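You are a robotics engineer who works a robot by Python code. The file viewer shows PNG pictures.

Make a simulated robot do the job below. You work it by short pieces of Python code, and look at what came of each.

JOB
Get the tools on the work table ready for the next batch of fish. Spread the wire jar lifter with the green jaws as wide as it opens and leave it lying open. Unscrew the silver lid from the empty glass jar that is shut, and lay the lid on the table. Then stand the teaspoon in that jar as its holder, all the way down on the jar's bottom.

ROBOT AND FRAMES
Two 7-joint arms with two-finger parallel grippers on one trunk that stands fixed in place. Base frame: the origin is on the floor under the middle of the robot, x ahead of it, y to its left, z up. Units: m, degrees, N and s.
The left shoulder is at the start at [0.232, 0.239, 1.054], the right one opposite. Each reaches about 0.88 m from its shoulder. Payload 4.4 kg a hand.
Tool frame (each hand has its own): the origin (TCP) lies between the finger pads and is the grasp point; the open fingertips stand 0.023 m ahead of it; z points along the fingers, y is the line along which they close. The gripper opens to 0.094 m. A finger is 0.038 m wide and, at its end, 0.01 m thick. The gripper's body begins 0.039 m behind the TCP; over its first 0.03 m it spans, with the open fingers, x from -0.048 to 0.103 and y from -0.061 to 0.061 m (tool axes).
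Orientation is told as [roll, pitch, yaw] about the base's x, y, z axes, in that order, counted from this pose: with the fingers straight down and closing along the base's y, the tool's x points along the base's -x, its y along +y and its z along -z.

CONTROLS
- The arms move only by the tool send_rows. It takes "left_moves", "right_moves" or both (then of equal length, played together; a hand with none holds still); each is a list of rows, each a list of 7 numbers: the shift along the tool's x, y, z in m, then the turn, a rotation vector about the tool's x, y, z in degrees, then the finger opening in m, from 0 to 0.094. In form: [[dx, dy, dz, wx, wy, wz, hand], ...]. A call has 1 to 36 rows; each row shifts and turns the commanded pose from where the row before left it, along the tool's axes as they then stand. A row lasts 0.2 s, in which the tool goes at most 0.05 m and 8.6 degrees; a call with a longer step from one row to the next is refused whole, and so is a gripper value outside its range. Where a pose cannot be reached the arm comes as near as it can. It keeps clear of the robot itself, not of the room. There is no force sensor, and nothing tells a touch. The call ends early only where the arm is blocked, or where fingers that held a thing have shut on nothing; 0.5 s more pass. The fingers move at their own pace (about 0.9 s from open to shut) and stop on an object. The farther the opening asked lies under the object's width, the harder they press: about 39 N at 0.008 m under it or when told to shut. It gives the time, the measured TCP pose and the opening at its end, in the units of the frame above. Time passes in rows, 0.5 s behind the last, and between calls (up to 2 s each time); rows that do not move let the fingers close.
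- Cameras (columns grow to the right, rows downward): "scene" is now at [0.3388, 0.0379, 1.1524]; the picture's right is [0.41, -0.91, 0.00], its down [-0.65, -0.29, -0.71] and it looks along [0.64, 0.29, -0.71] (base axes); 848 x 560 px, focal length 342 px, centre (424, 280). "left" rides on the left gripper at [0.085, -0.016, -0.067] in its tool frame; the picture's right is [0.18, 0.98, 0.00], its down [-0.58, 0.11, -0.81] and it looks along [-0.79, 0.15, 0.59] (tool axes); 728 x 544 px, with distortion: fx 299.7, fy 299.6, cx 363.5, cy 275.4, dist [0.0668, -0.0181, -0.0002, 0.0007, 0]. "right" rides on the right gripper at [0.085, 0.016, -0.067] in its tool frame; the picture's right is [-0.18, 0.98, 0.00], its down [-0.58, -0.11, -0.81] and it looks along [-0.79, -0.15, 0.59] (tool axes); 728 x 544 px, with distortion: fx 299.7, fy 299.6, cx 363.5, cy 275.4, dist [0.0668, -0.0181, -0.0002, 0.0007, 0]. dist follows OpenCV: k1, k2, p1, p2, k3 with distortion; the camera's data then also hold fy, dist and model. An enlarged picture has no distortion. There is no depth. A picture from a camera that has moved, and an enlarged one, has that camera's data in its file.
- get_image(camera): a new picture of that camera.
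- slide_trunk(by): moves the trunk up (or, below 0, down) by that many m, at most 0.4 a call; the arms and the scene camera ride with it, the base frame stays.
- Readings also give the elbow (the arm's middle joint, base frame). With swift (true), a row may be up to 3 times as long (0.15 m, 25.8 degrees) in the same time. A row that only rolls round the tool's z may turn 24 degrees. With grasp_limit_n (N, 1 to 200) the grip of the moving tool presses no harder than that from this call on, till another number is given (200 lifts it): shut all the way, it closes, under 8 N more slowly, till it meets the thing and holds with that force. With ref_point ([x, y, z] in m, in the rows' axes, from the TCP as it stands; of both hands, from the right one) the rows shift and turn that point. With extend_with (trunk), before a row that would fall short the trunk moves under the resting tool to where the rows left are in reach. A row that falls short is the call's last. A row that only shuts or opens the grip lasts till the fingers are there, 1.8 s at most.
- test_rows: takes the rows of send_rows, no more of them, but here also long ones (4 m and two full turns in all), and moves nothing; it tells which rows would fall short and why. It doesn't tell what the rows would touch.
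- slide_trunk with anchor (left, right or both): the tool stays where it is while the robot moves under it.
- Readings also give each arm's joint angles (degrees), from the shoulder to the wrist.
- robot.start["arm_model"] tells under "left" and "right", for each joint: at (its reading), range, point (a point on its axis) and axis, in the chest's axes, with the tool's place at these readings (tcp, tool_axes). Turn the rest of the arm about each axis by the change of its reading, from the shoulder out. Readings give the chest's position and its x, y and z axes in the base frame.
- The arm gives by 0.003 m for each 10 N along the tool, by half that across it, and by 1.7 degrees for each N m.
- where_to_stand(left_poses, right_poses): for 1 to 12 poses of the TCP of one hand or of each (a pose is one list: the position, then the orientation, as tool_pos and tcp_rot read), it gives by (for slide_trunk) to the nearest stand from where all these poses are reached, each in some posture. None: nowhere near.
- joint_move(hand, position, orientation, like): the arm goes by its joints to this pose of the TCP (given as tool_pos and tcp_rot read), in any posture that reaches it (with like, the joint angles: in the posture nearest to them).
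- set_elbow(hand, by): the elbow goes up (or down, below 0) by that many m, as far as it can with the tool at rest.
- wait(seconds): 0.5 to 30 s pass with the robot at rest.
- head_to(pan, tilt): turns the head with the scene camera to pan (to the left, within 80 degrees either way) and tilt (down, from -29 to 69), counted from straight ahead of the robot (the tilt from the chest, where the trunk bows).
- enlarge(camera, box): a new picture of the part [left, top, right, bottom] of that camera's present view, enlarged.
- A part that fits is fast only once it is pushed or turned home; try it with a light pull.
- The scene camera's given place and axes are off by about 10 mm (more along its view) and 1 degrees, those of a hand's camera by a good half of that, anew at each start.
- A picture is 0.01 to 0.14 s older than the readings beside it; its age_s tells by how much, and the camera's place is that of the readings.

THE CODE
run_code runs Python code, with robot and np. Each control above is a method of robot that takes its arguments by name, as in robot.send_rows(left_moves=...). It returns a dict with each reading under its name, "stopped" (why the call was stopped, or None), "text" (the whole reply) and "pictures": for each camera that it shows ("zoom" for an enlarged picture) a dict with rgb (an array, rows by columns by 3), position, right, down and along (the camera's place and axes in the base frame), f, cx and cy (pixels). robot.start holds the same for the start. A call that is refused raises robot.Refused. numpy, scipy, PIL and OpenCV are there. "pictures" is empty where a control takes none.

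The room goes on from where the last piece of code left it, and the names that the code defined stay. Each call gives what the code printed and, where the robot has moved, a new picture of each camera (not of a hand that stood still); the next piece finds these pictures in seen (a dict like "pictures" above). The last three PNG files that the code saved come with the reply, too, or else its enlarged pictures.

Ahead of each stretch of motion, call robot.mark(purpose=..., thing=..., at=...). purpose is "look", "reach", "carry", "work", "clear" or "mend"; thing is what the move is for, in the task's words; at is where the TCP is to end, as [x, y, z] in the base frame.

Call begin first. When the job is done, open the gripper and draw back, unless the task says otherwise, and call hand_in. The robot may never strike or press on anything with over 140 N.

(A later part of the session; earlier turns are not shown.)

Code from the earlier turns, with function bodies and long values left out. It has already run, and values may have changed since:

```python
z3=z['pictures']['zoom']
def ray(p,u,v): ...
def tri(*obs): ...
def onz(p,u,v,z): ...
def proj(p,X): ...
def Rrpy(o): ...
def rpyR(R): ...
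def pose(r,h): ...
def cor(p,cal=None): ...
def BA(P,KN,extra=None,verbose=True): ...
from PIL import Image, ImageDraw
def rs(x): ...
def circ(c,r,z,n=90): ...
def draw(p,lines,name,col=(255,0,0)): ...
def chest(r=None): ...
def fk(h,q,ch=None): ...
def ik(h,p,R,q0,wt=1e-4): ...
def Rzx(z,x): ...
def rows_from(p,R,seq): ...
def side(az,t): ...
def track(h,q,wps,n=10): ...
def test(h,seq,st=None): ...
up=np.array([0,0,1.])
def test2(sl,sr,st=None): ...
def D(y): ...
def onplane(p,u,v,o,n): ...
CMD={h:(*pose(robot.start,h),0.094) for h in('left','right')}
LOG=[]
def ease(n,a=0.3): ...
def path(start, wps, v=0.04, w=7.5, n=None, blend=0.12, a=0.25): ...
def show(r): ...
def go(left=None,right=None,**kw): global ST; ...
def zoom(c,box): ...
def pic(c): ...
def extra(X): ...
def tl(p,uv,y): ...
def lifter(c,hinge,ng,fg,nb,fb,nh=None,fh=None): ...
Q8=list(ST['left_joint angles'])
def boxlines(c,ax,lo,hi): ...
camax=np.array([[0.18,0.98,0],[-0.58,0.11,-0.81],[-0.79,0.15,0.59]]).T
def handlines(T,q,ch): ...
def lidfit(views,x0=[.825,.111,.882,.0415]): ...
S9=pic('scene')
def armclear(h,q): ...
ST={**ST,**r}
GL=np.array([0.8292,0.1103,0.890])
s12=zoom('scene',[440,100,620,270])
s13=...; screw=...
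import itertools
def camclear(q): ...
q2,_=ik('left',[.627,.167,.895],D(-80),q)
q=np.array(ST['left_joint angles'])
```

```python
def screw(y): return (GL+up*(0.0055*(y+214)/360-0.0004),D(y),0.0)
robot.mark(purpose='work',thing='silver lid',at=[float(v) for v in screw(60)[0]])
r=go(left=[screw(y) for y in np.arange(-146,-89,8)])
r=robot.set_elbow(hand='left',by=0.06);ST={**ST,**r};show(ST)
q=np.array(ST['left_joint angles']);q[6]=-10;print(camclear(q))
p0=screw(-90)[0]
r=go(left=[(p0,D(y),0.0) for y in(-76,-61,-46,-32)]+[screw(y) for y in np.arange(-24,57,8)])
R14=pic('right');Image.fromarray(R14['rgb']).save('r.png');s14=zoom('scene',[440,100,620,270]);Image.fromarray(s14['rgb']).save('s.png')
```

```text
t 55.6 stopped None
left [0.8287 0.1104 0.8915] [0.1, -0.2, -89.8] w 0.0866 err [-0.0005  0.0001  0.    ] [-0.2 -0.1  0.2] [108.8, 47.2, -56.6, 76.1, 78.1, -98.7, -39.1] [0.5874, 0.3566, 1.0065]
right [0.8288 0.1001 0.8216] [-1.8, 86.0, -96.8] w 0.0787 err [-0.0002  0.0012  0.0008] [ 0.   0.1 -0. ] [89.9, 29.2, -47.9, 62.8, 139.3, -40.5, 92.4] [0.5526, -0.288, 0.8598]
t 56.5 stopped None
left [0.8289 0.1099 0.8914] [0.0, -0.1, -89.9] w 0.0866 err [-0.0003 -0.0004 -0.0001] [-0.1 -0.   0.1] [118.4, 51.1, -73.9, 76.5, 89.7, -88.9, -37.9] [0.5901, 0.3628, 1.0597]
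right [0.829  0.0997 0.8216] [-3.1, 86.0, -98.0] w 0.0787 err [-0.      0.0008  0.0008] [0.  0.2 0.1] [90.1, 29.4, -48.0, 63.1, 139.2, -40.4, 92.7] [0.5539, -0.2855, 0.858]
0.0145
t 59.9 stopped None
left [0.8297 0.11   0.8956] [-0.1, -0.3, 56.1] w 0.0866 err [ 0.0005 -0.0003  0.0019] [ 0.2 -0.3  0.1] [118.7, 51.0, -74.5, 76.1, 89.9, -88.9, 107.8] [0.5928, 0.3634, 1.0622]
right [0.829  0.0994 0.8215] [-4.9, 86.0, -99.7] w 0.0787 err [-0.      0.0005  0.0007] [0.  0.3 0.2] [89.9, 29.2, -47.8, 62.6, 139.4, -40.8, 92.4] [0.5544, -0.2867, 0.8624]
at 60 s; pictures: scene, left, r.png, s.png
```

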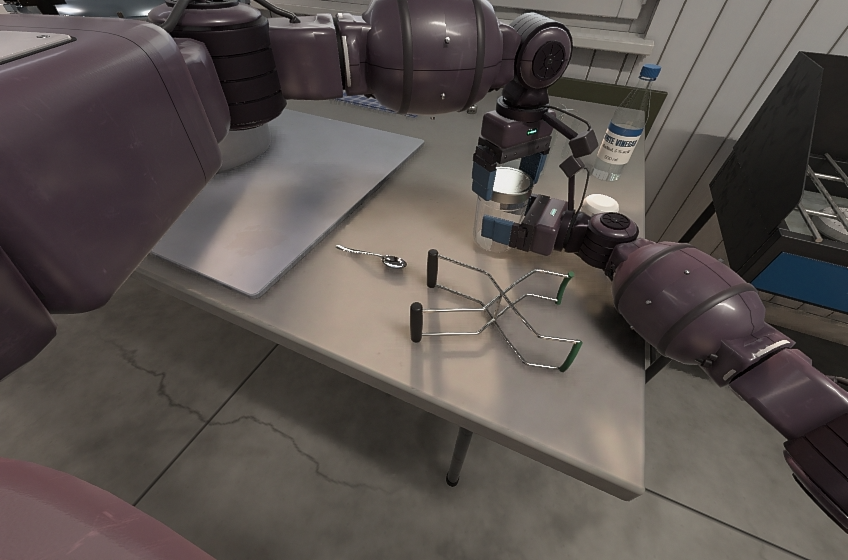

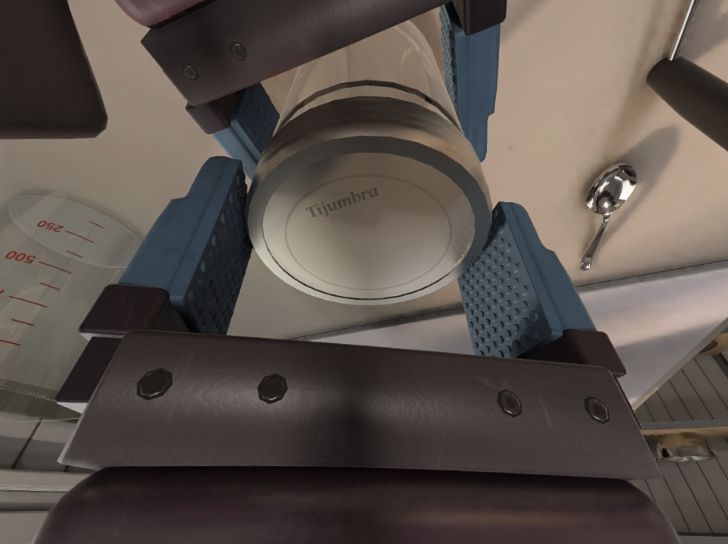

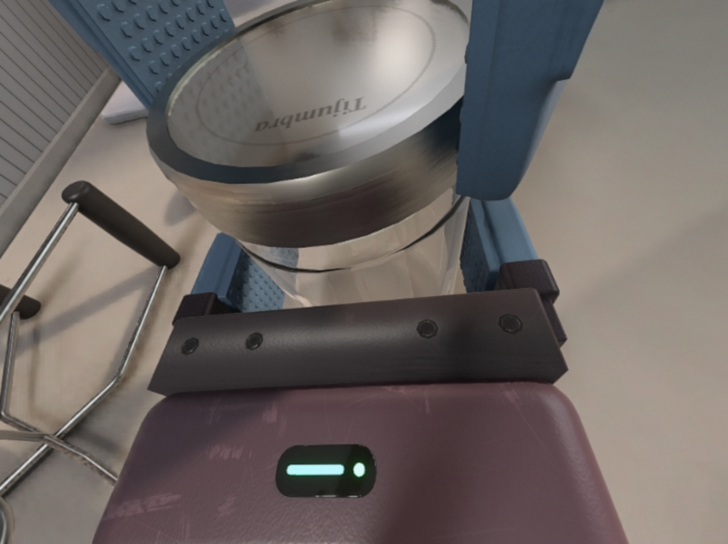

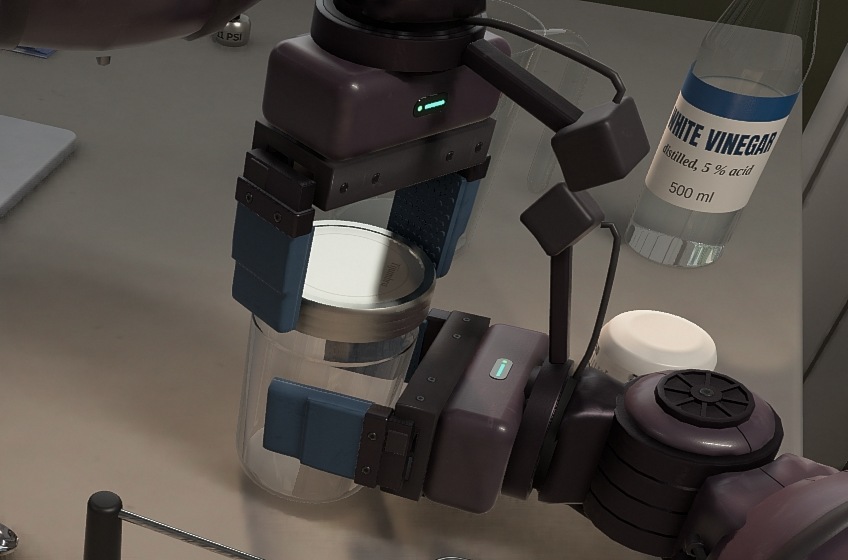

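```python
sq=[screw(y) for y in np.linspace(64,114,7)]
sq+=[(sq[-1][0]+up*d,D(114),0.0) for d in(.002,.0045)]
robot.mark(purpose='work',thing='silver lid',at=[float(v) for v in sq[-1][0]])
r=go(left=sq)
R15=pic('right');Image.fromarray(R15['rgb']).save('r.png');s15=zoom('scene',[440,100,620,270]);Image.fromarray(s15['rgb']).save('s.png')
```

```text
t 61.8 stopped None
left [0.8303 0.1113 0.8977] [0.3, -0.4, 114.0] w 0.0866 err [ 0.0011  0.001  -0.0014] [0.2 0.4 0. ] [118.5, 50.9, -73.4, 75.9, 89.7, -90.0, 165.5] [0.5909, 0.361, 1.0584]
right [0.8295 0.0997 0.8216] [-5.4, 85.9, -100.4] w 0.0787 err [0.0005 0.0008 0.0008] [-0.   0.4 -0. ] [90.1, 29.3, -47.9, 62.9, 139.2, -40.4, 92.7] [0.5544, -0.2867, 0.8624]
at 62 s; pictures: scene, left, r.png, s.png
```

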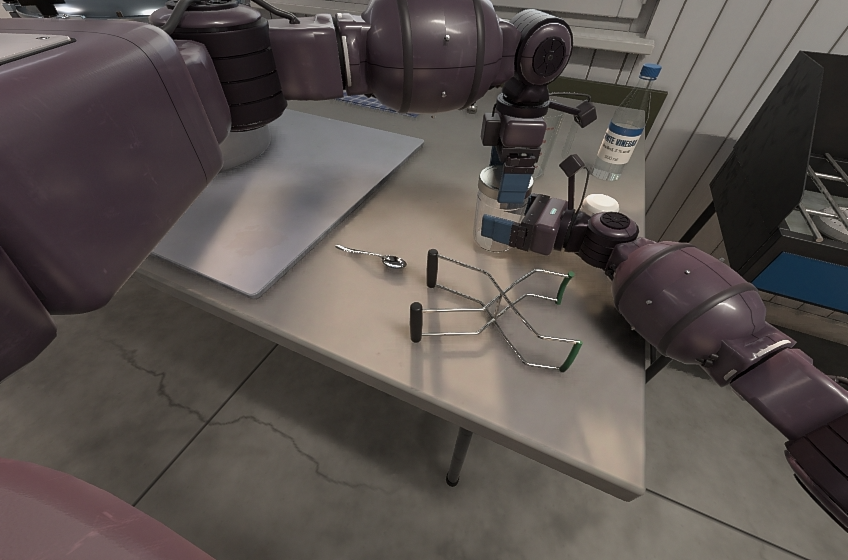

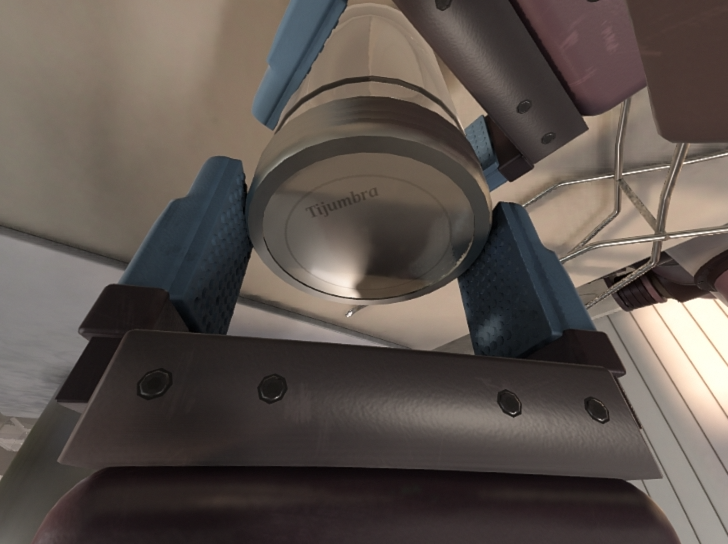

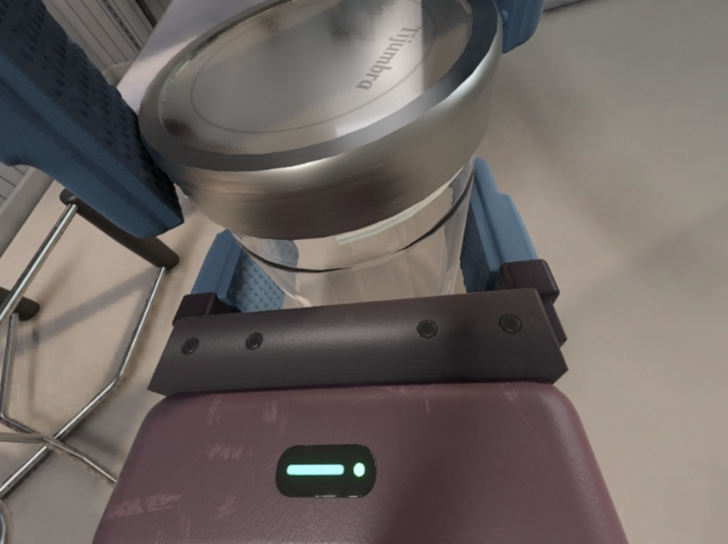

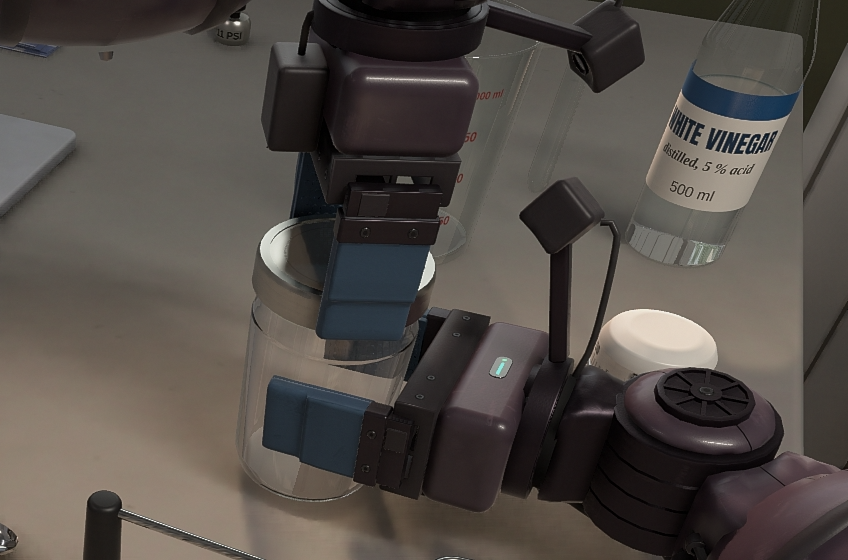

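```python
p0=CMD['left'][0];LP=np.array([0.86,0.30,0.784])
robot.mark(purpose='carry',thing='silver lid',at=[float(v) for v in LP])
r=go(left=[(p0+up*d,D(114),0.0) for d in(.002,.005)])
free=(r['left_tool_pos'][2]-r['right_tool_pos'][2])>(0.8977-0.8216+0.0035) and r['right_tool_pos'][2]<0.8226
print('free',free)
R16=pic('right');Image.fromarray(R16['rgb']).save('r.png')
```

```text
t 62.7 stopped None
left [0.8293 0.11   0.9036] [0.2, -0.1, 114.0] w 0.0866 err [ 0.0001 -0.0003 -0.0005] [0.  0.2 0. ] [118.8, 51.1, -73.1, 76.2, 89.9, -90.4, 165.6] [0.5923, 0.3627, 1.0649]
right [0.8288 0.0997 0.8216] [-3.0, 86.0, -97.8] w 0.0787 err [-0.0002  0.0008  0.0008] [0.  0.2 0.2] [90.0, 29.3, -47.9, 63.0, 139.2, -40.5, 92.5] [0.5531, -0.2829, 0.863]
free True
at 63 s; pictures: scene, left, r.png
```

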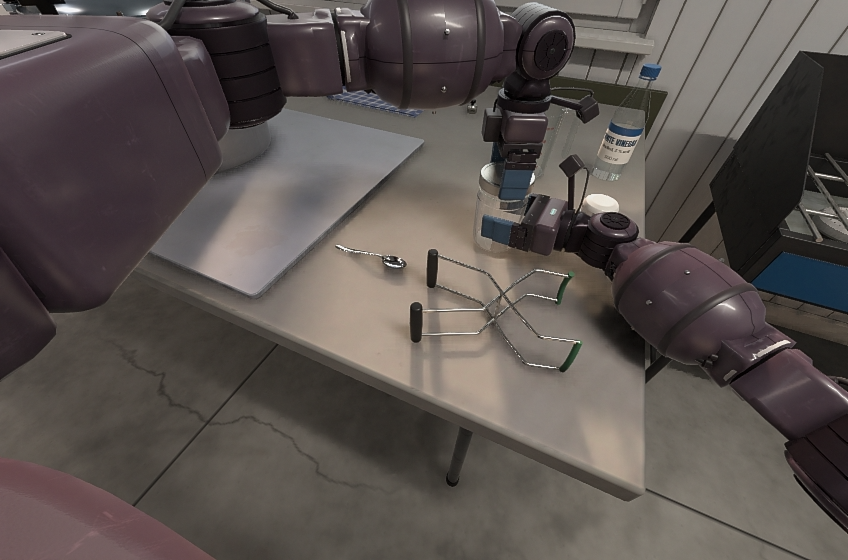

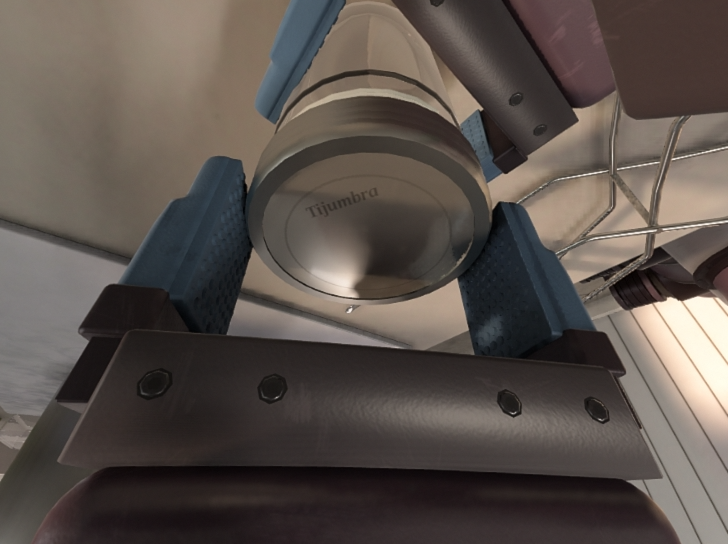

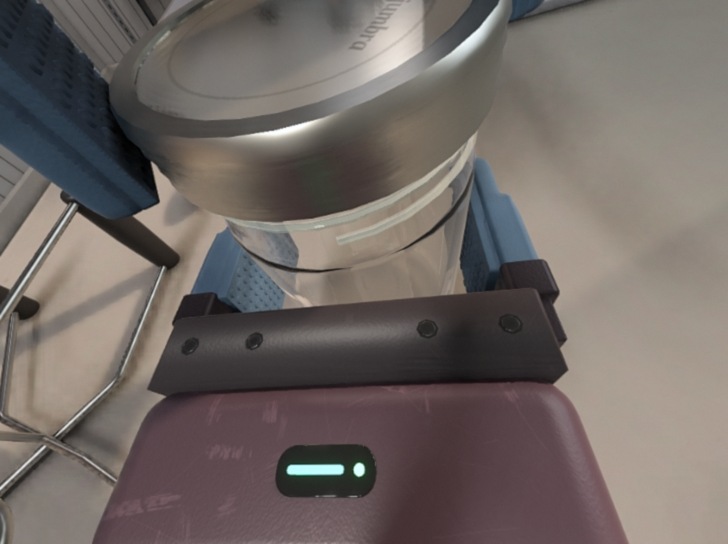

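```python
p0=CMD['left'][0]
s=path(CMD['left'],[(p0+up*.035,D(114),0),([.857,.28,.915],D(97),0),(LP+up*.012,D(95),0)],v=.03,blend=.07,a=.25)
print(np.array([[*p,rpyR(R)[2]] for p,R,w in s]));test('left',s)
robot.mark(purpose='carry',thing='silver lid',at=[float(v) for v in LP])
r=go(left=s)
R17=pic('right');Image.fromarray(R17['rgb']).save('r.png')
uv=proj(cor(S9),LP)[0];s17=zoom('scene',[uv[0]-65,uv[1]-45,uv[0]+65,uv[1]+45]);Image.fromarray(s17['rgb']).save('s.png')
```

```text
[[  0.8292   0.1103   0.908  114.    ]
 [  0.8292   0.1103   0.9197 114.    ]
 [  0.8302   0.1166   0.9318 113.3688]
 [  0.8336   0.137    0.9353 111.3212]
 [  0.8383   0.1656   0.9313 108.4593]
 [  0.8429   0.1942   0.9272 105.5974]
 [  0.8476   0.2227   0.9231 102.7356]
 [  0.8523   0.2513   0.9191  99.8737]
 [  0.8561   0.2747   0.9096  97.5283]
 [  0.8577   0.2848   0.8863  96.5176]
 [  0.8585   0.2897   0.8575  96.0333]
 [  0.8591   0.2942   0.8306  95.5812]
 [  0.8596   0.2974   0.8114  95.2583]
 [  0.8599   0.2994   0.7998  95.0646]
 [  0.86     0.3      0.796   95.    ]]
left every row is in reach
t 66.1 stopped None
left [0.8599 0.2984 0.7959] [0.0, 0.2, 95.0] w 0.0866 err [-0.0001 -0.0016 -0.0001] [-0.2 -0.   0. ] [106.5, 61.8, -73.7, 67.1, 88.5, -79.7, 124.7] [0.5513, 0.4464, 1.0228]
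right [0.8289 0.0996 0.8216] [-3.4, 86.0, -98.4] w 0.0787 err [-0.0001  0.0007  0.0008] [ 0.   0.2 -0. ] [90.0, 29.4, -47.9, 63.0, 139.2, -40.5, 92.6] [0.5512, -0.2885, 0.8593]
at 66 s; pictures: scene, left, r.png, s.png
```

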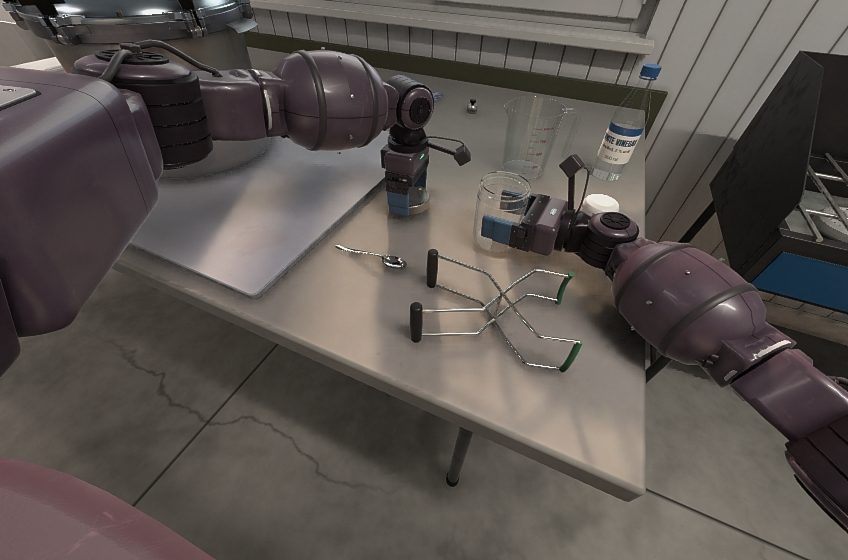

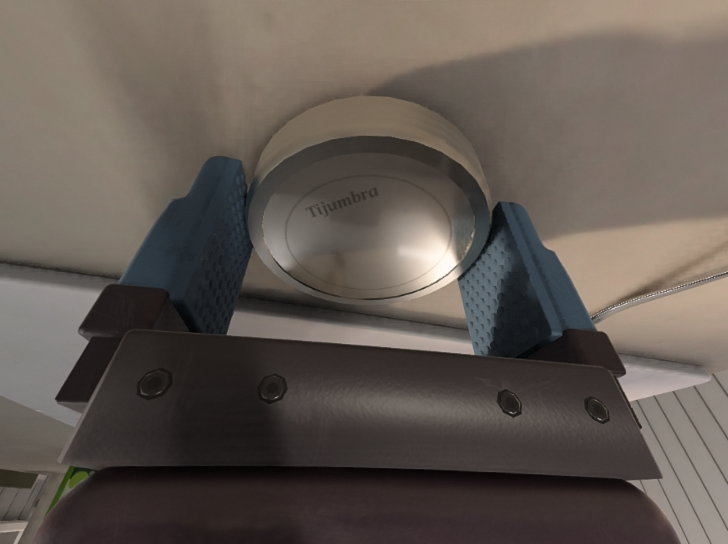

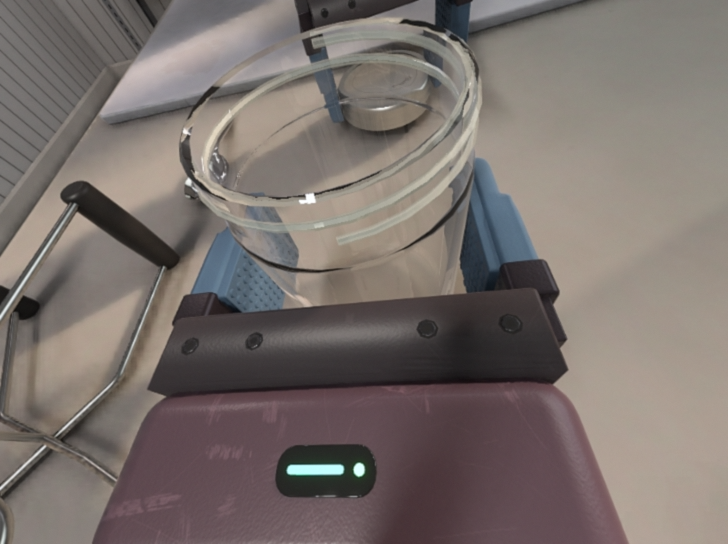

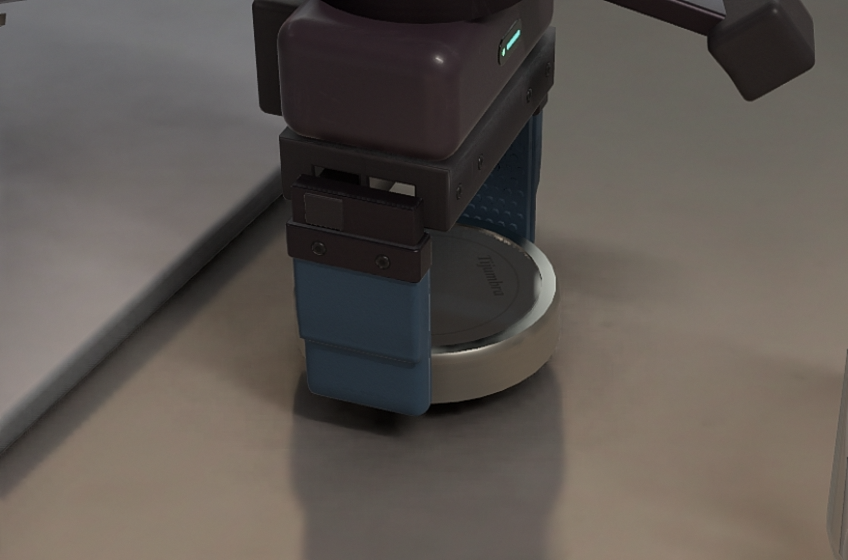

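```python
L17=pic('left');T17=pose(ST,'left');l17=zoom('left',[570,260,728,380]);la=zoom('left',[220,80,520,320])
robot.mark(purpose='carry',thing='silver lid',at=[float(v) for v in LP])
r=go(left=[(np.array([.86,.30,z]),D(95),0.0) for z in(.793,.789,.786,.784,.7832)])
lb=zoom('left',[220,80,520,320]);Tb=pose(ST,'left')
robot.mark(purpose='clear',thing='silver lid',at=[.86,.30,.83])
r=go(left=[(CMD['left'][0],D(95),0.094)])
lc=zoom('left',[220,80,520,320]);Tc=pose(ST,'left')
```

```text
t 67.1 stopped None
left [0.8603 0.299  0.788 ] [-0.1, 0.1, 95.0] w 0.0866 err [ 0.0003 -0.001   0.0048] [-0.1 -0.1  0. ] [105.7, 61.0, -73.7, 65.9, 88.1, -79.0, 124.2] [0.5488, 0.437, 1.0142]
right [0.8275 0.0998 0.82  ] [-2.4, 85.9, -97.5] w 0.0787 err [-0.0015  0.0009 -0.0008] [-0.1  0.2 -0.1] [89.9, 29.3, -47.8, 62.9, 139.2, -40.5, 92.4] [0.5491, -0.2848, 0.8583]
t 67.7 stopped None
left [0.8609 0.2993 0.7829] [0.0, 0.1, 95.0] w 0.094 err [ 0.0009 -0.0007 -0.0003] [-0.1 -0.  -0. ] [105.5, 61.0, -73.7, 66.0, 88.0, -78.8, 124.3] [0.5486, 0.4385, 1.0133]
right [0.8276 0.0998 0.8199] [-4.0, 86.0, -99.0] w 0.0787 err [-0.0014  0.0009 -0.0009] [ 0.   0.3 -0. ] [90.0, 29.4, -47.8, 63.0, 139.2, -40.5, 92.6] [0.5512, -0.2873, 0.8593]
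at 68 s; pictures: scene, left, 145_zoom.png, 147_zoom.png, 149_zoom.png
```

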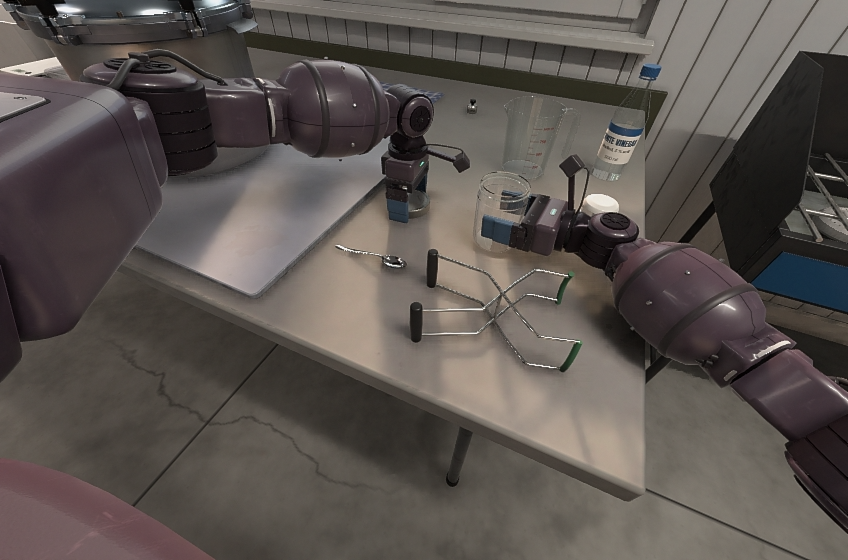

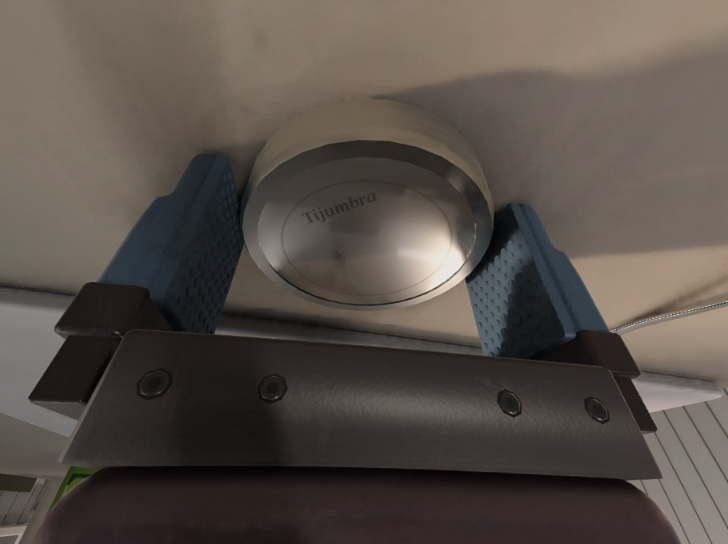

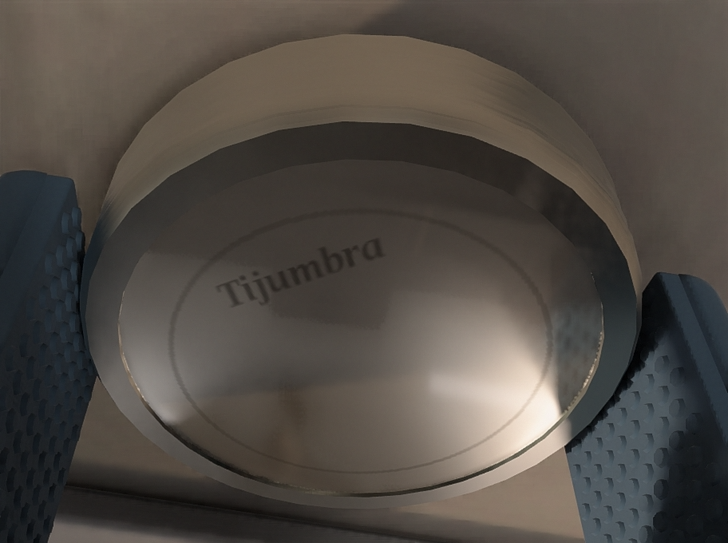

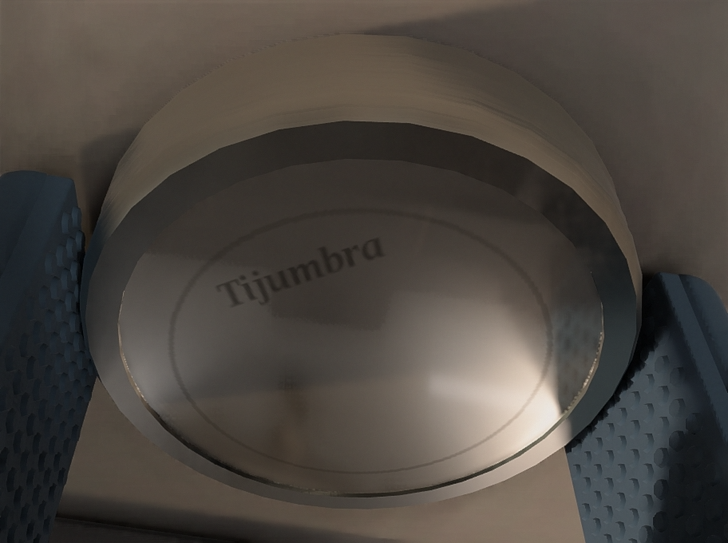

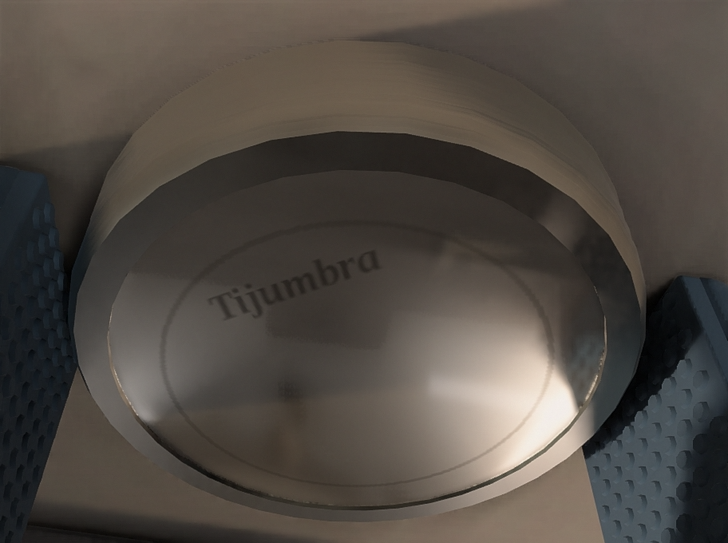

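```python
Lc=pic('left');sc=zoom('scene',[uv[0]-65,uv[1]-45,uv[0]+65,uv[1]+45])
p0=CMD['left'][0];SP=np.array([0.6912,0.352,0.783])
s=path(CMD['left'],[(p0+up*.05,D(95),.094),(p0+[-.06,.018,.052],D(93),.094),(SP+up*.028,D(90),.036)],v=.025,blend=.07,a=.25)
print(np.array([[*p,rpyR(R)[2],w] for p,R,w in s]))
def ins(az,b): 
    a,b=np.radians(az),np.radians(b)
    return Rzx([np.cos(a)*np.cos(b),np.sin(a)*np.cos(b),-np.sin(b)],[0,0,-1])
for az in(-55,-40): test('left',s+[(SP,D(90),0),(SP+up*.08,D(90),0),([.82,.125,1.02],ins(az,20),0),([.83,.11,.90],ins(az,25),0)])
robot.mark(purpose='reach',thing='teaspoon',at=[float(v) for v in SP])
r=go(left=s)
L18=pic('left');T18=pose(ST,'left');l18=zoom('left',[240,0,500,240]);s18=zoom('scene',[305,205,425,290])
```

```text
[[ 0.86    0.3     0.7868 95.      0.094 ]
 [ 0.86    0.3     0.7976 95.      0.094 ]
 [ 0.86    0.3     0.8157 95.      0.094 ]
 [ 0.8524  0.3023  0.8314 94.7455  0.094 ]
 [ 0.8318  0.3084  0.8341 94.0615  0.094 ]
 [ 0.8094  0.3152  0.8347 93.3186  0.094 ]
 [ 0.7873  0.322   0.8323 92.65    0.036 ]
 [ 0.7653  0.3288  0.8275 92.0444  0.036 ]
 [ 0.7434  0.3357  0.8226 91.4403  0.036 ]
 [ 0.7215  0.3425  0.8177 90.8363  0.036 ]
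 [ 0.7047  0.3478  0.814  90.3717  0.036 ]
 [ 0.6946  0.3509  0.8117 90.0929  0.036 ]
 [ 0.6912  0.352   0.811  90.      0.036 ]]
left every row is in reach
left every row is in reach
t 70.8 stopped None
left [0.691  0.3494 0.8107] [-0.1, 0.1, 90.2] w 0.0356 err [-0.0002 -0.0026 -0.0003] [-0.1 -0.1  0.2] [98.2, 88.4, -73.5, 107.7, 88.5, -73.1, 134.4] [0.4305, 0.557, 1.0728]
right [0.828 0.1   0.82 ] [-3.1, 86.0, -98.2] w 0.0787 err [-0.001   0.0011 -0.0008] [ 0.   0.2 -0.1] [90.1, 29.5, -47.9, 63.2, 139.1, -40.4, 92.7] [0.5512, -0.2873, 0.8593]
at 71 s; pictures: scene, left, 152_zoom.png, 157_zoom.png, 158_zoom.png
```

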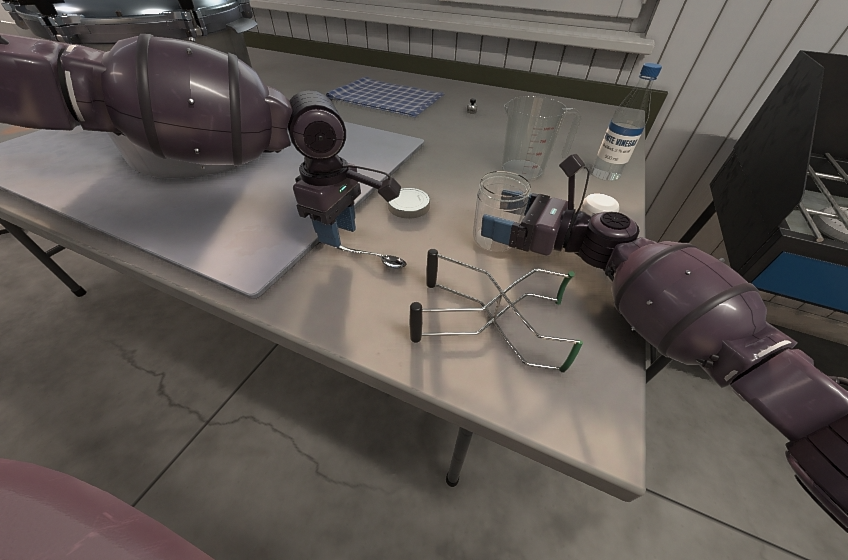

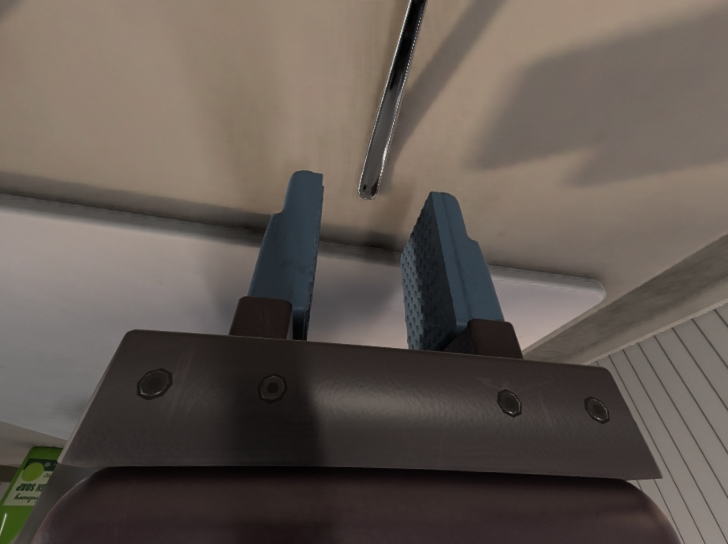

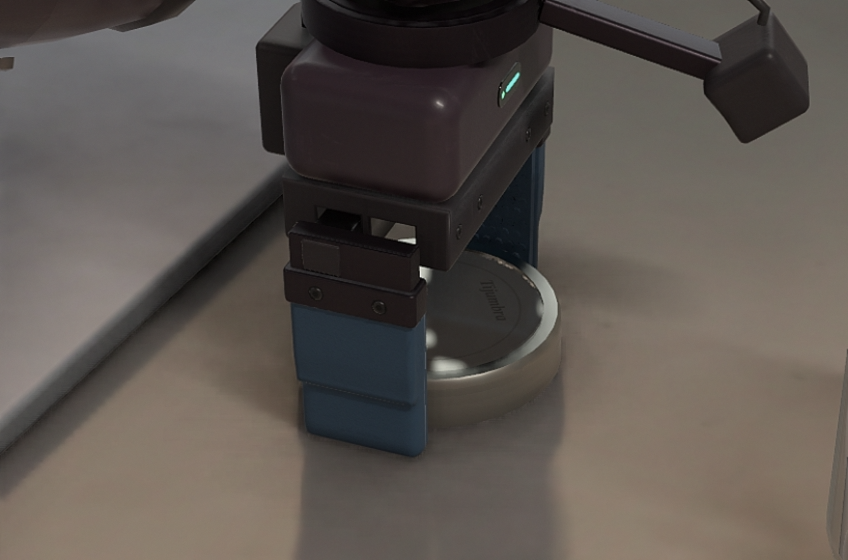

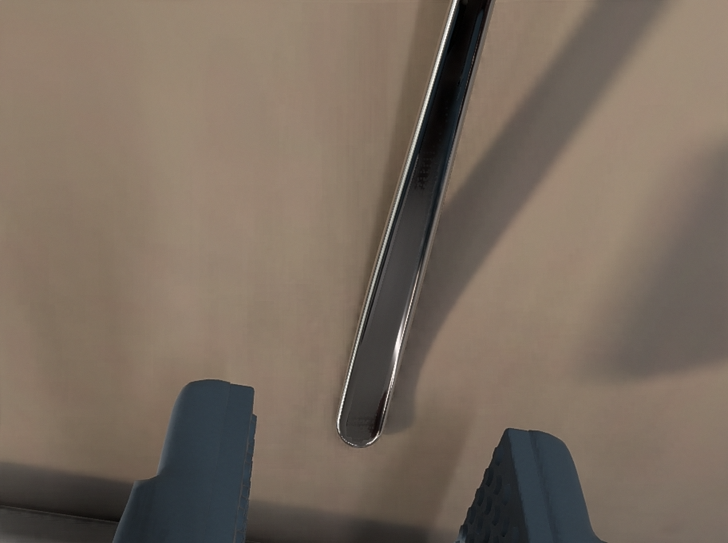

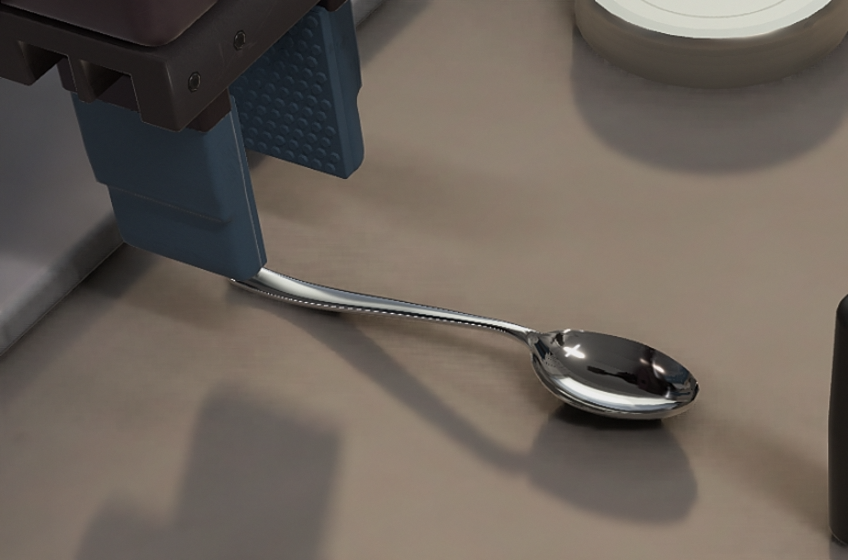

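```python
c=cor(l18)
print('shadow',tri((c,592,374),(cor(s18),213,383)))
E,e=tri((c,357,446),(cor(z3),118,212),(cor(Lc),610,331),(cor(L17),592,316));print('end',E,e)
print('end2',tri((c,357,446),(cor(Lc),610,331)))
for z in(.761,.764):
    a,b=onz(c,338,425,z),onz(c,384,428,z);a2,b2=onz(c,383,240,z-.002),onz(c,431,248,z-.002);a3,b3=onz(c,450,2,z+.004),onz(c,492,8,z+.004)
    print(z,onz(c,357,446,z),(a+b)/2,np.linalg.norm(a-b),(a2+b2)/2,np.linalg.norm(a2-b2),(a3+b3)/2,np.linalg.norm(a3-b3))
for uv_ in[(612,330),(640,321),(680,314),(726,304)]: print(onplane(Lc,*uv_,np.array([.6915,0,0]),np.array([1.,0,0])))
for uv_ in[(118,214),(150,222),(200,238),(250,247),(350,260),(430,273),(472,290),(667,350)]: print('s',onplane(z3,*uv_,np.array([.6915,0,0]),np.array([1.,0,0])))
R18=pic('right');s18b=zoom('scene',[450,155,570,260])
JR=np.array([.8278,.1105])
L=[circ(JR,.0385,.880),circ(JR,.0355,.880),circ(JR,.034,.767)]
draw(cor(R18),L,'a.png');draw(cor(s18b),L,'b.png');Image.fromarray(l17['rgb']).save('c.png')
```

```text
shadow (array([0.6507, 0.3378, 0.7597]), [0.0012, 0.0012])
end [0.6879 0.3563 0.7608] [0.004, 0.0035, 0.0052, 0.0016]
end2 (array([0.6899, 0.3536, 0.7622]), [0.0043, 0.0043])
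0.761 [0.6903 0.3599 0.761 ] [0.6905 0.3551 0.761 ] 0.008980507361489646 [0.6901 0.3207 0.759 ] 0.0077522770446599755 [0.6905 0.2899 0.765 ] 0.0050711187442123405
0.764 [0.6908 0.3575 0.764 ] [0.691  0.3528 0.764 ] 0.00874198571332333 [0.6906 0.3194 0.762 ] 0.0075499594683695595 [0.691  0.2893 0.768 ] 0.004931485312360401
[0.6915 0.3471 0.7609]
[0.6915 0.3313 0.7627]
[0.6915 0.3138 0.7675]
[0.6915 0.2971 0.7713]
s [0.6915 0.3632 0.7572]
s [0.6915 0.3542 0.7581]
s [0.6915 0.3405 0.7584]
s [0.6915 0.3266 0.761 ]
s [0.6915 0.2994 0.7674]
s [0.6915 0.2785 0.7717]
s [0.6915 0.268  0.7707]
s [0.6915 0.2202 0.7722]
at 71 s; pictures: a.png, b.png, c.png
```

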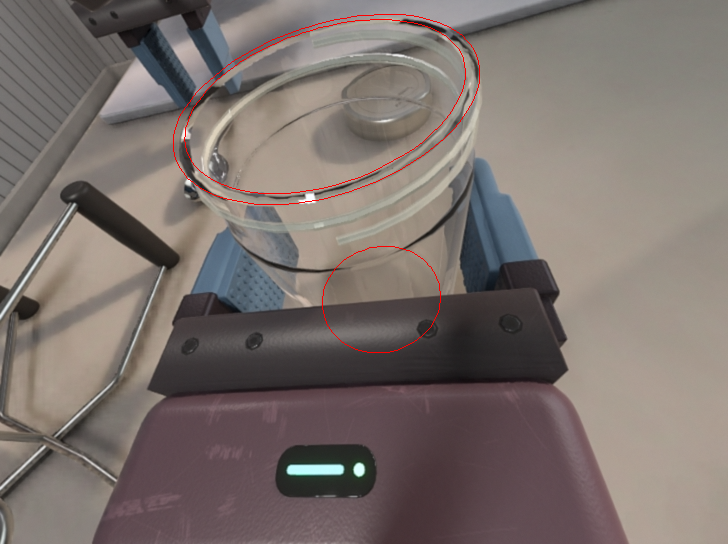

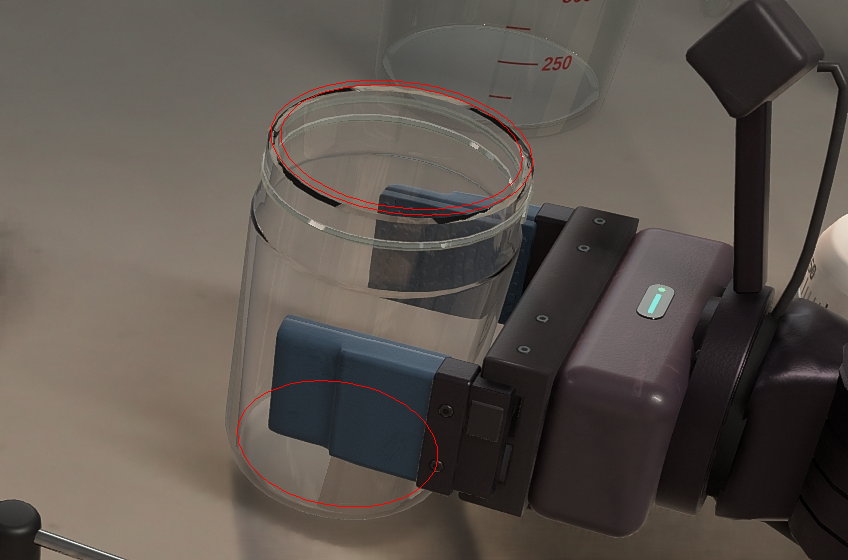

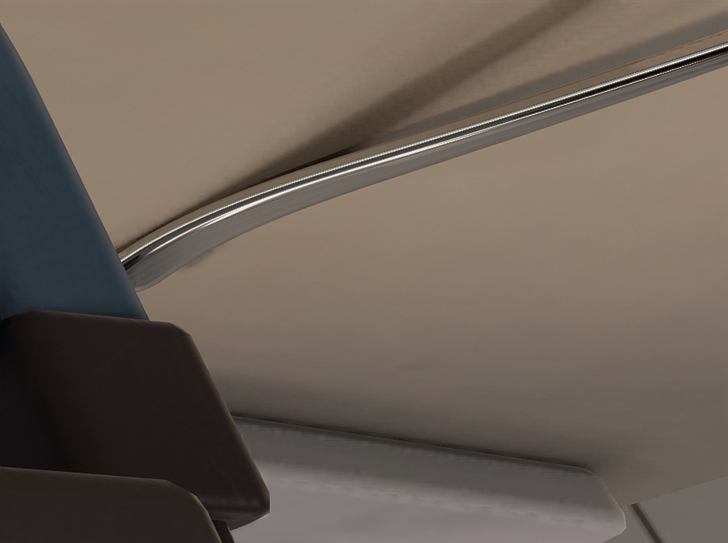

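```python
SP=np.array([0.6905,0.354,0.7818])
robot.mark(purpose='reach',thing='teaspoon',at=[float(v) for v in SP])
r=go(left=[(SP+up*d,D(90),0.022) for d in(.022,.013,.006,.002,0)])
l19=zoom('left',[280,110,470,270]);s19=zoom('scene',[305,205,425,290]);T19=pose(ST,'left')
```

```text
t 71.9 stopped None
left [0.6893 0.3523 0.7827] [0.0, 0.0, 90.2] w 0.0219 err [-0.0012 -0.0017  0.0009] [0.  0.  0.2] [97.6, 87.2, -76.6, 106.3, 87.0, -69.9, 134.3] [0.4309, 0.5557, 1.0651]
right [0.8277 0.1    0.82  ] [-1.9, 86.0, -97.0] w 0.0787 err [-0.0013  0.0011 -0.0008] [ 0.   0.1 -0.1] [90.1, 29.5, -47.9, 63.3, 139.1, -40.3, 92.7] [0.5529, -0.2856, 0.8594]
at 72 s; pictures: scene, left, 163_zoom.png, 164_zoom.png
```

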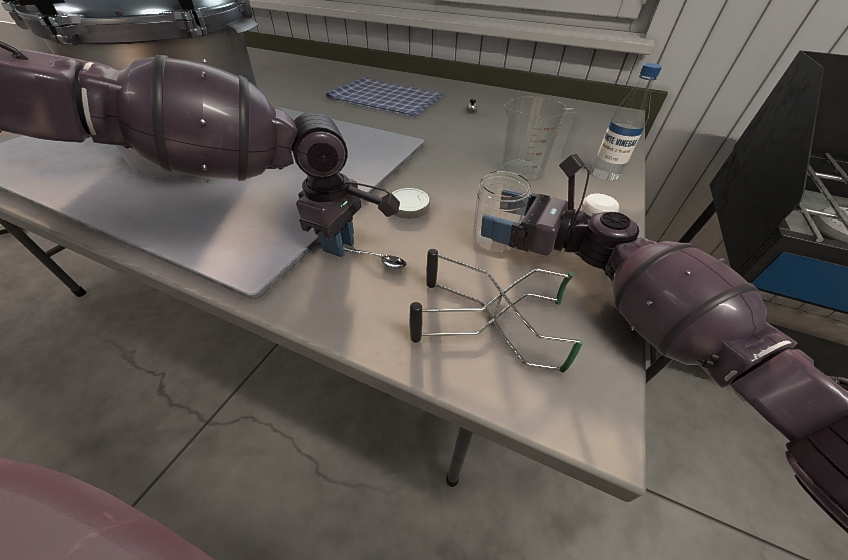

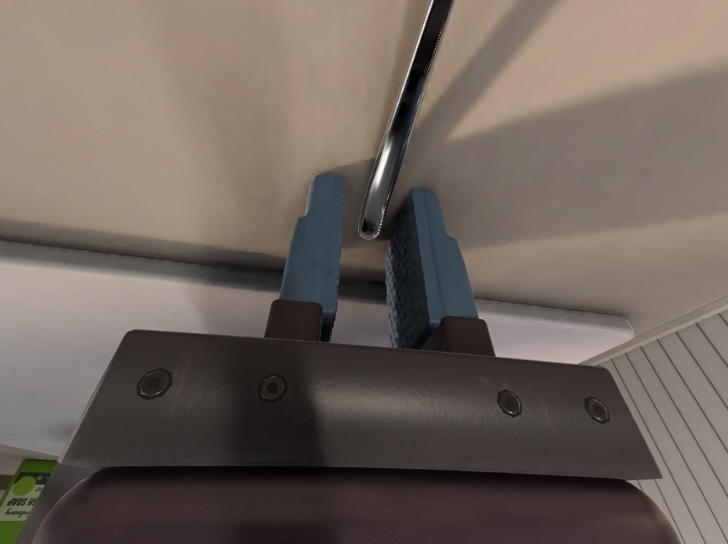

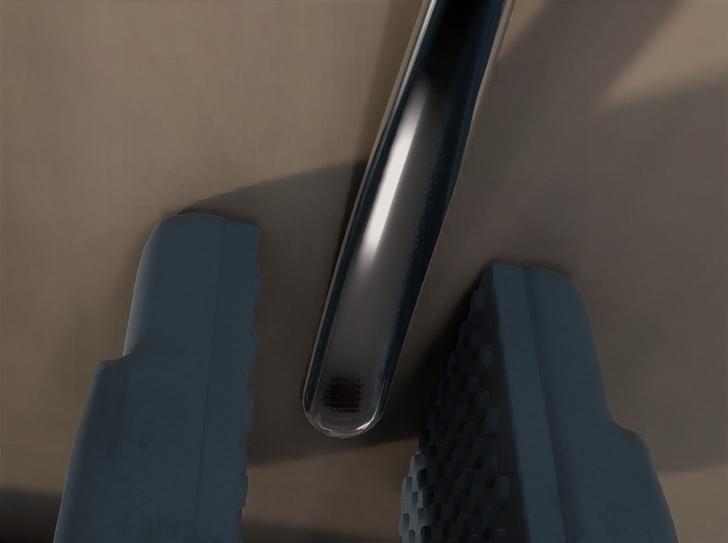

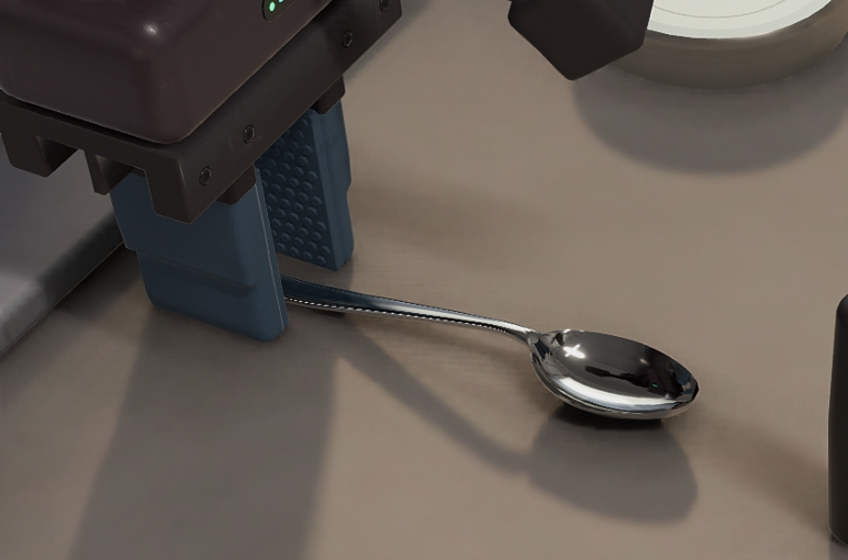

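```python
E,e=tri((cor(l19),339,436),(cor(l18),357,446));print(E,e,T19[1].T@(E-T19[0]),T19[1].T@(onz(cor(l19),339,436,.7625)-T19[0]))
robot.mark(purpose='reach',thing='teaspoon',at=[float(v) for v in SP])
r=go(left=[(SP,D(90),0.0)],grasp_limit_n=16)
if r['left_width']>0.005:
    robot.mark(purpose='carry',thing='teaspoon',at=[.83,.11,.897])
    r=go(left=[(SP+up*d,D(90),0.0) for d in(.003,.010,.022,.035)])
l20=zoom('left',[280,0,520,270]);s20=zoom('scene',[300,190,420,275]);T20=pose(ST,'left')
```

```text
[0.6917 0.3508 0.7722] [0.0004, 0.0004] [ 0.0015 -0.0024  0.0105] [-0.0085  0.      0.0202]
t 73.3 stopped None
left [0.6904 0.3525 0.784 ] [0.0, -0.1, 90.3] w 0.0085 err [-0.0001 -0.0015  0.0022] [0.1 0.  0.3] [97.6, 87.2, -76.5, 106.4, 87.1, -70.1, 134.4] [0.4364, 0.5559, 1.0631]
right [0.8276 0.0999 0.8199] [-3.4, 86.1, -98.3] w 0.0787 err [-0.0014  0.001  -0.0009] [0.1 0.2 0.1] [90.1, 29.5, -47.9, 63.3, 139.1, -40.3, 92.8] [0.5529, -0.2856, 0.8594]
t 74.7 stopped None
left [0.6895 0.3535 0.8181] [0.0, -0.1, 90.3] w 0.0085 err [-0.001  -0.0005  0.0013] [0.1 0.  0.3] [99.5, 89.4, -74.3, 108.0, 89.4, -73.5, 133.9] [0.4267, 0.5581, 1.0777]
right [0.828 0.1   0.82 ] [-2.4, 86.0, -97.5] w 0.0787 err [-0.001   0.0011 -0.0008] [ 0.   0.2 -0.1] [90.2, 29.6, -47.9, 63.4, 139.0, -40.3, 92.8] [0.5495, -0.2877, 0.8596]
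at 75 s; pictures: scene, left, 168_zoom.png, 169_zoom.png
```

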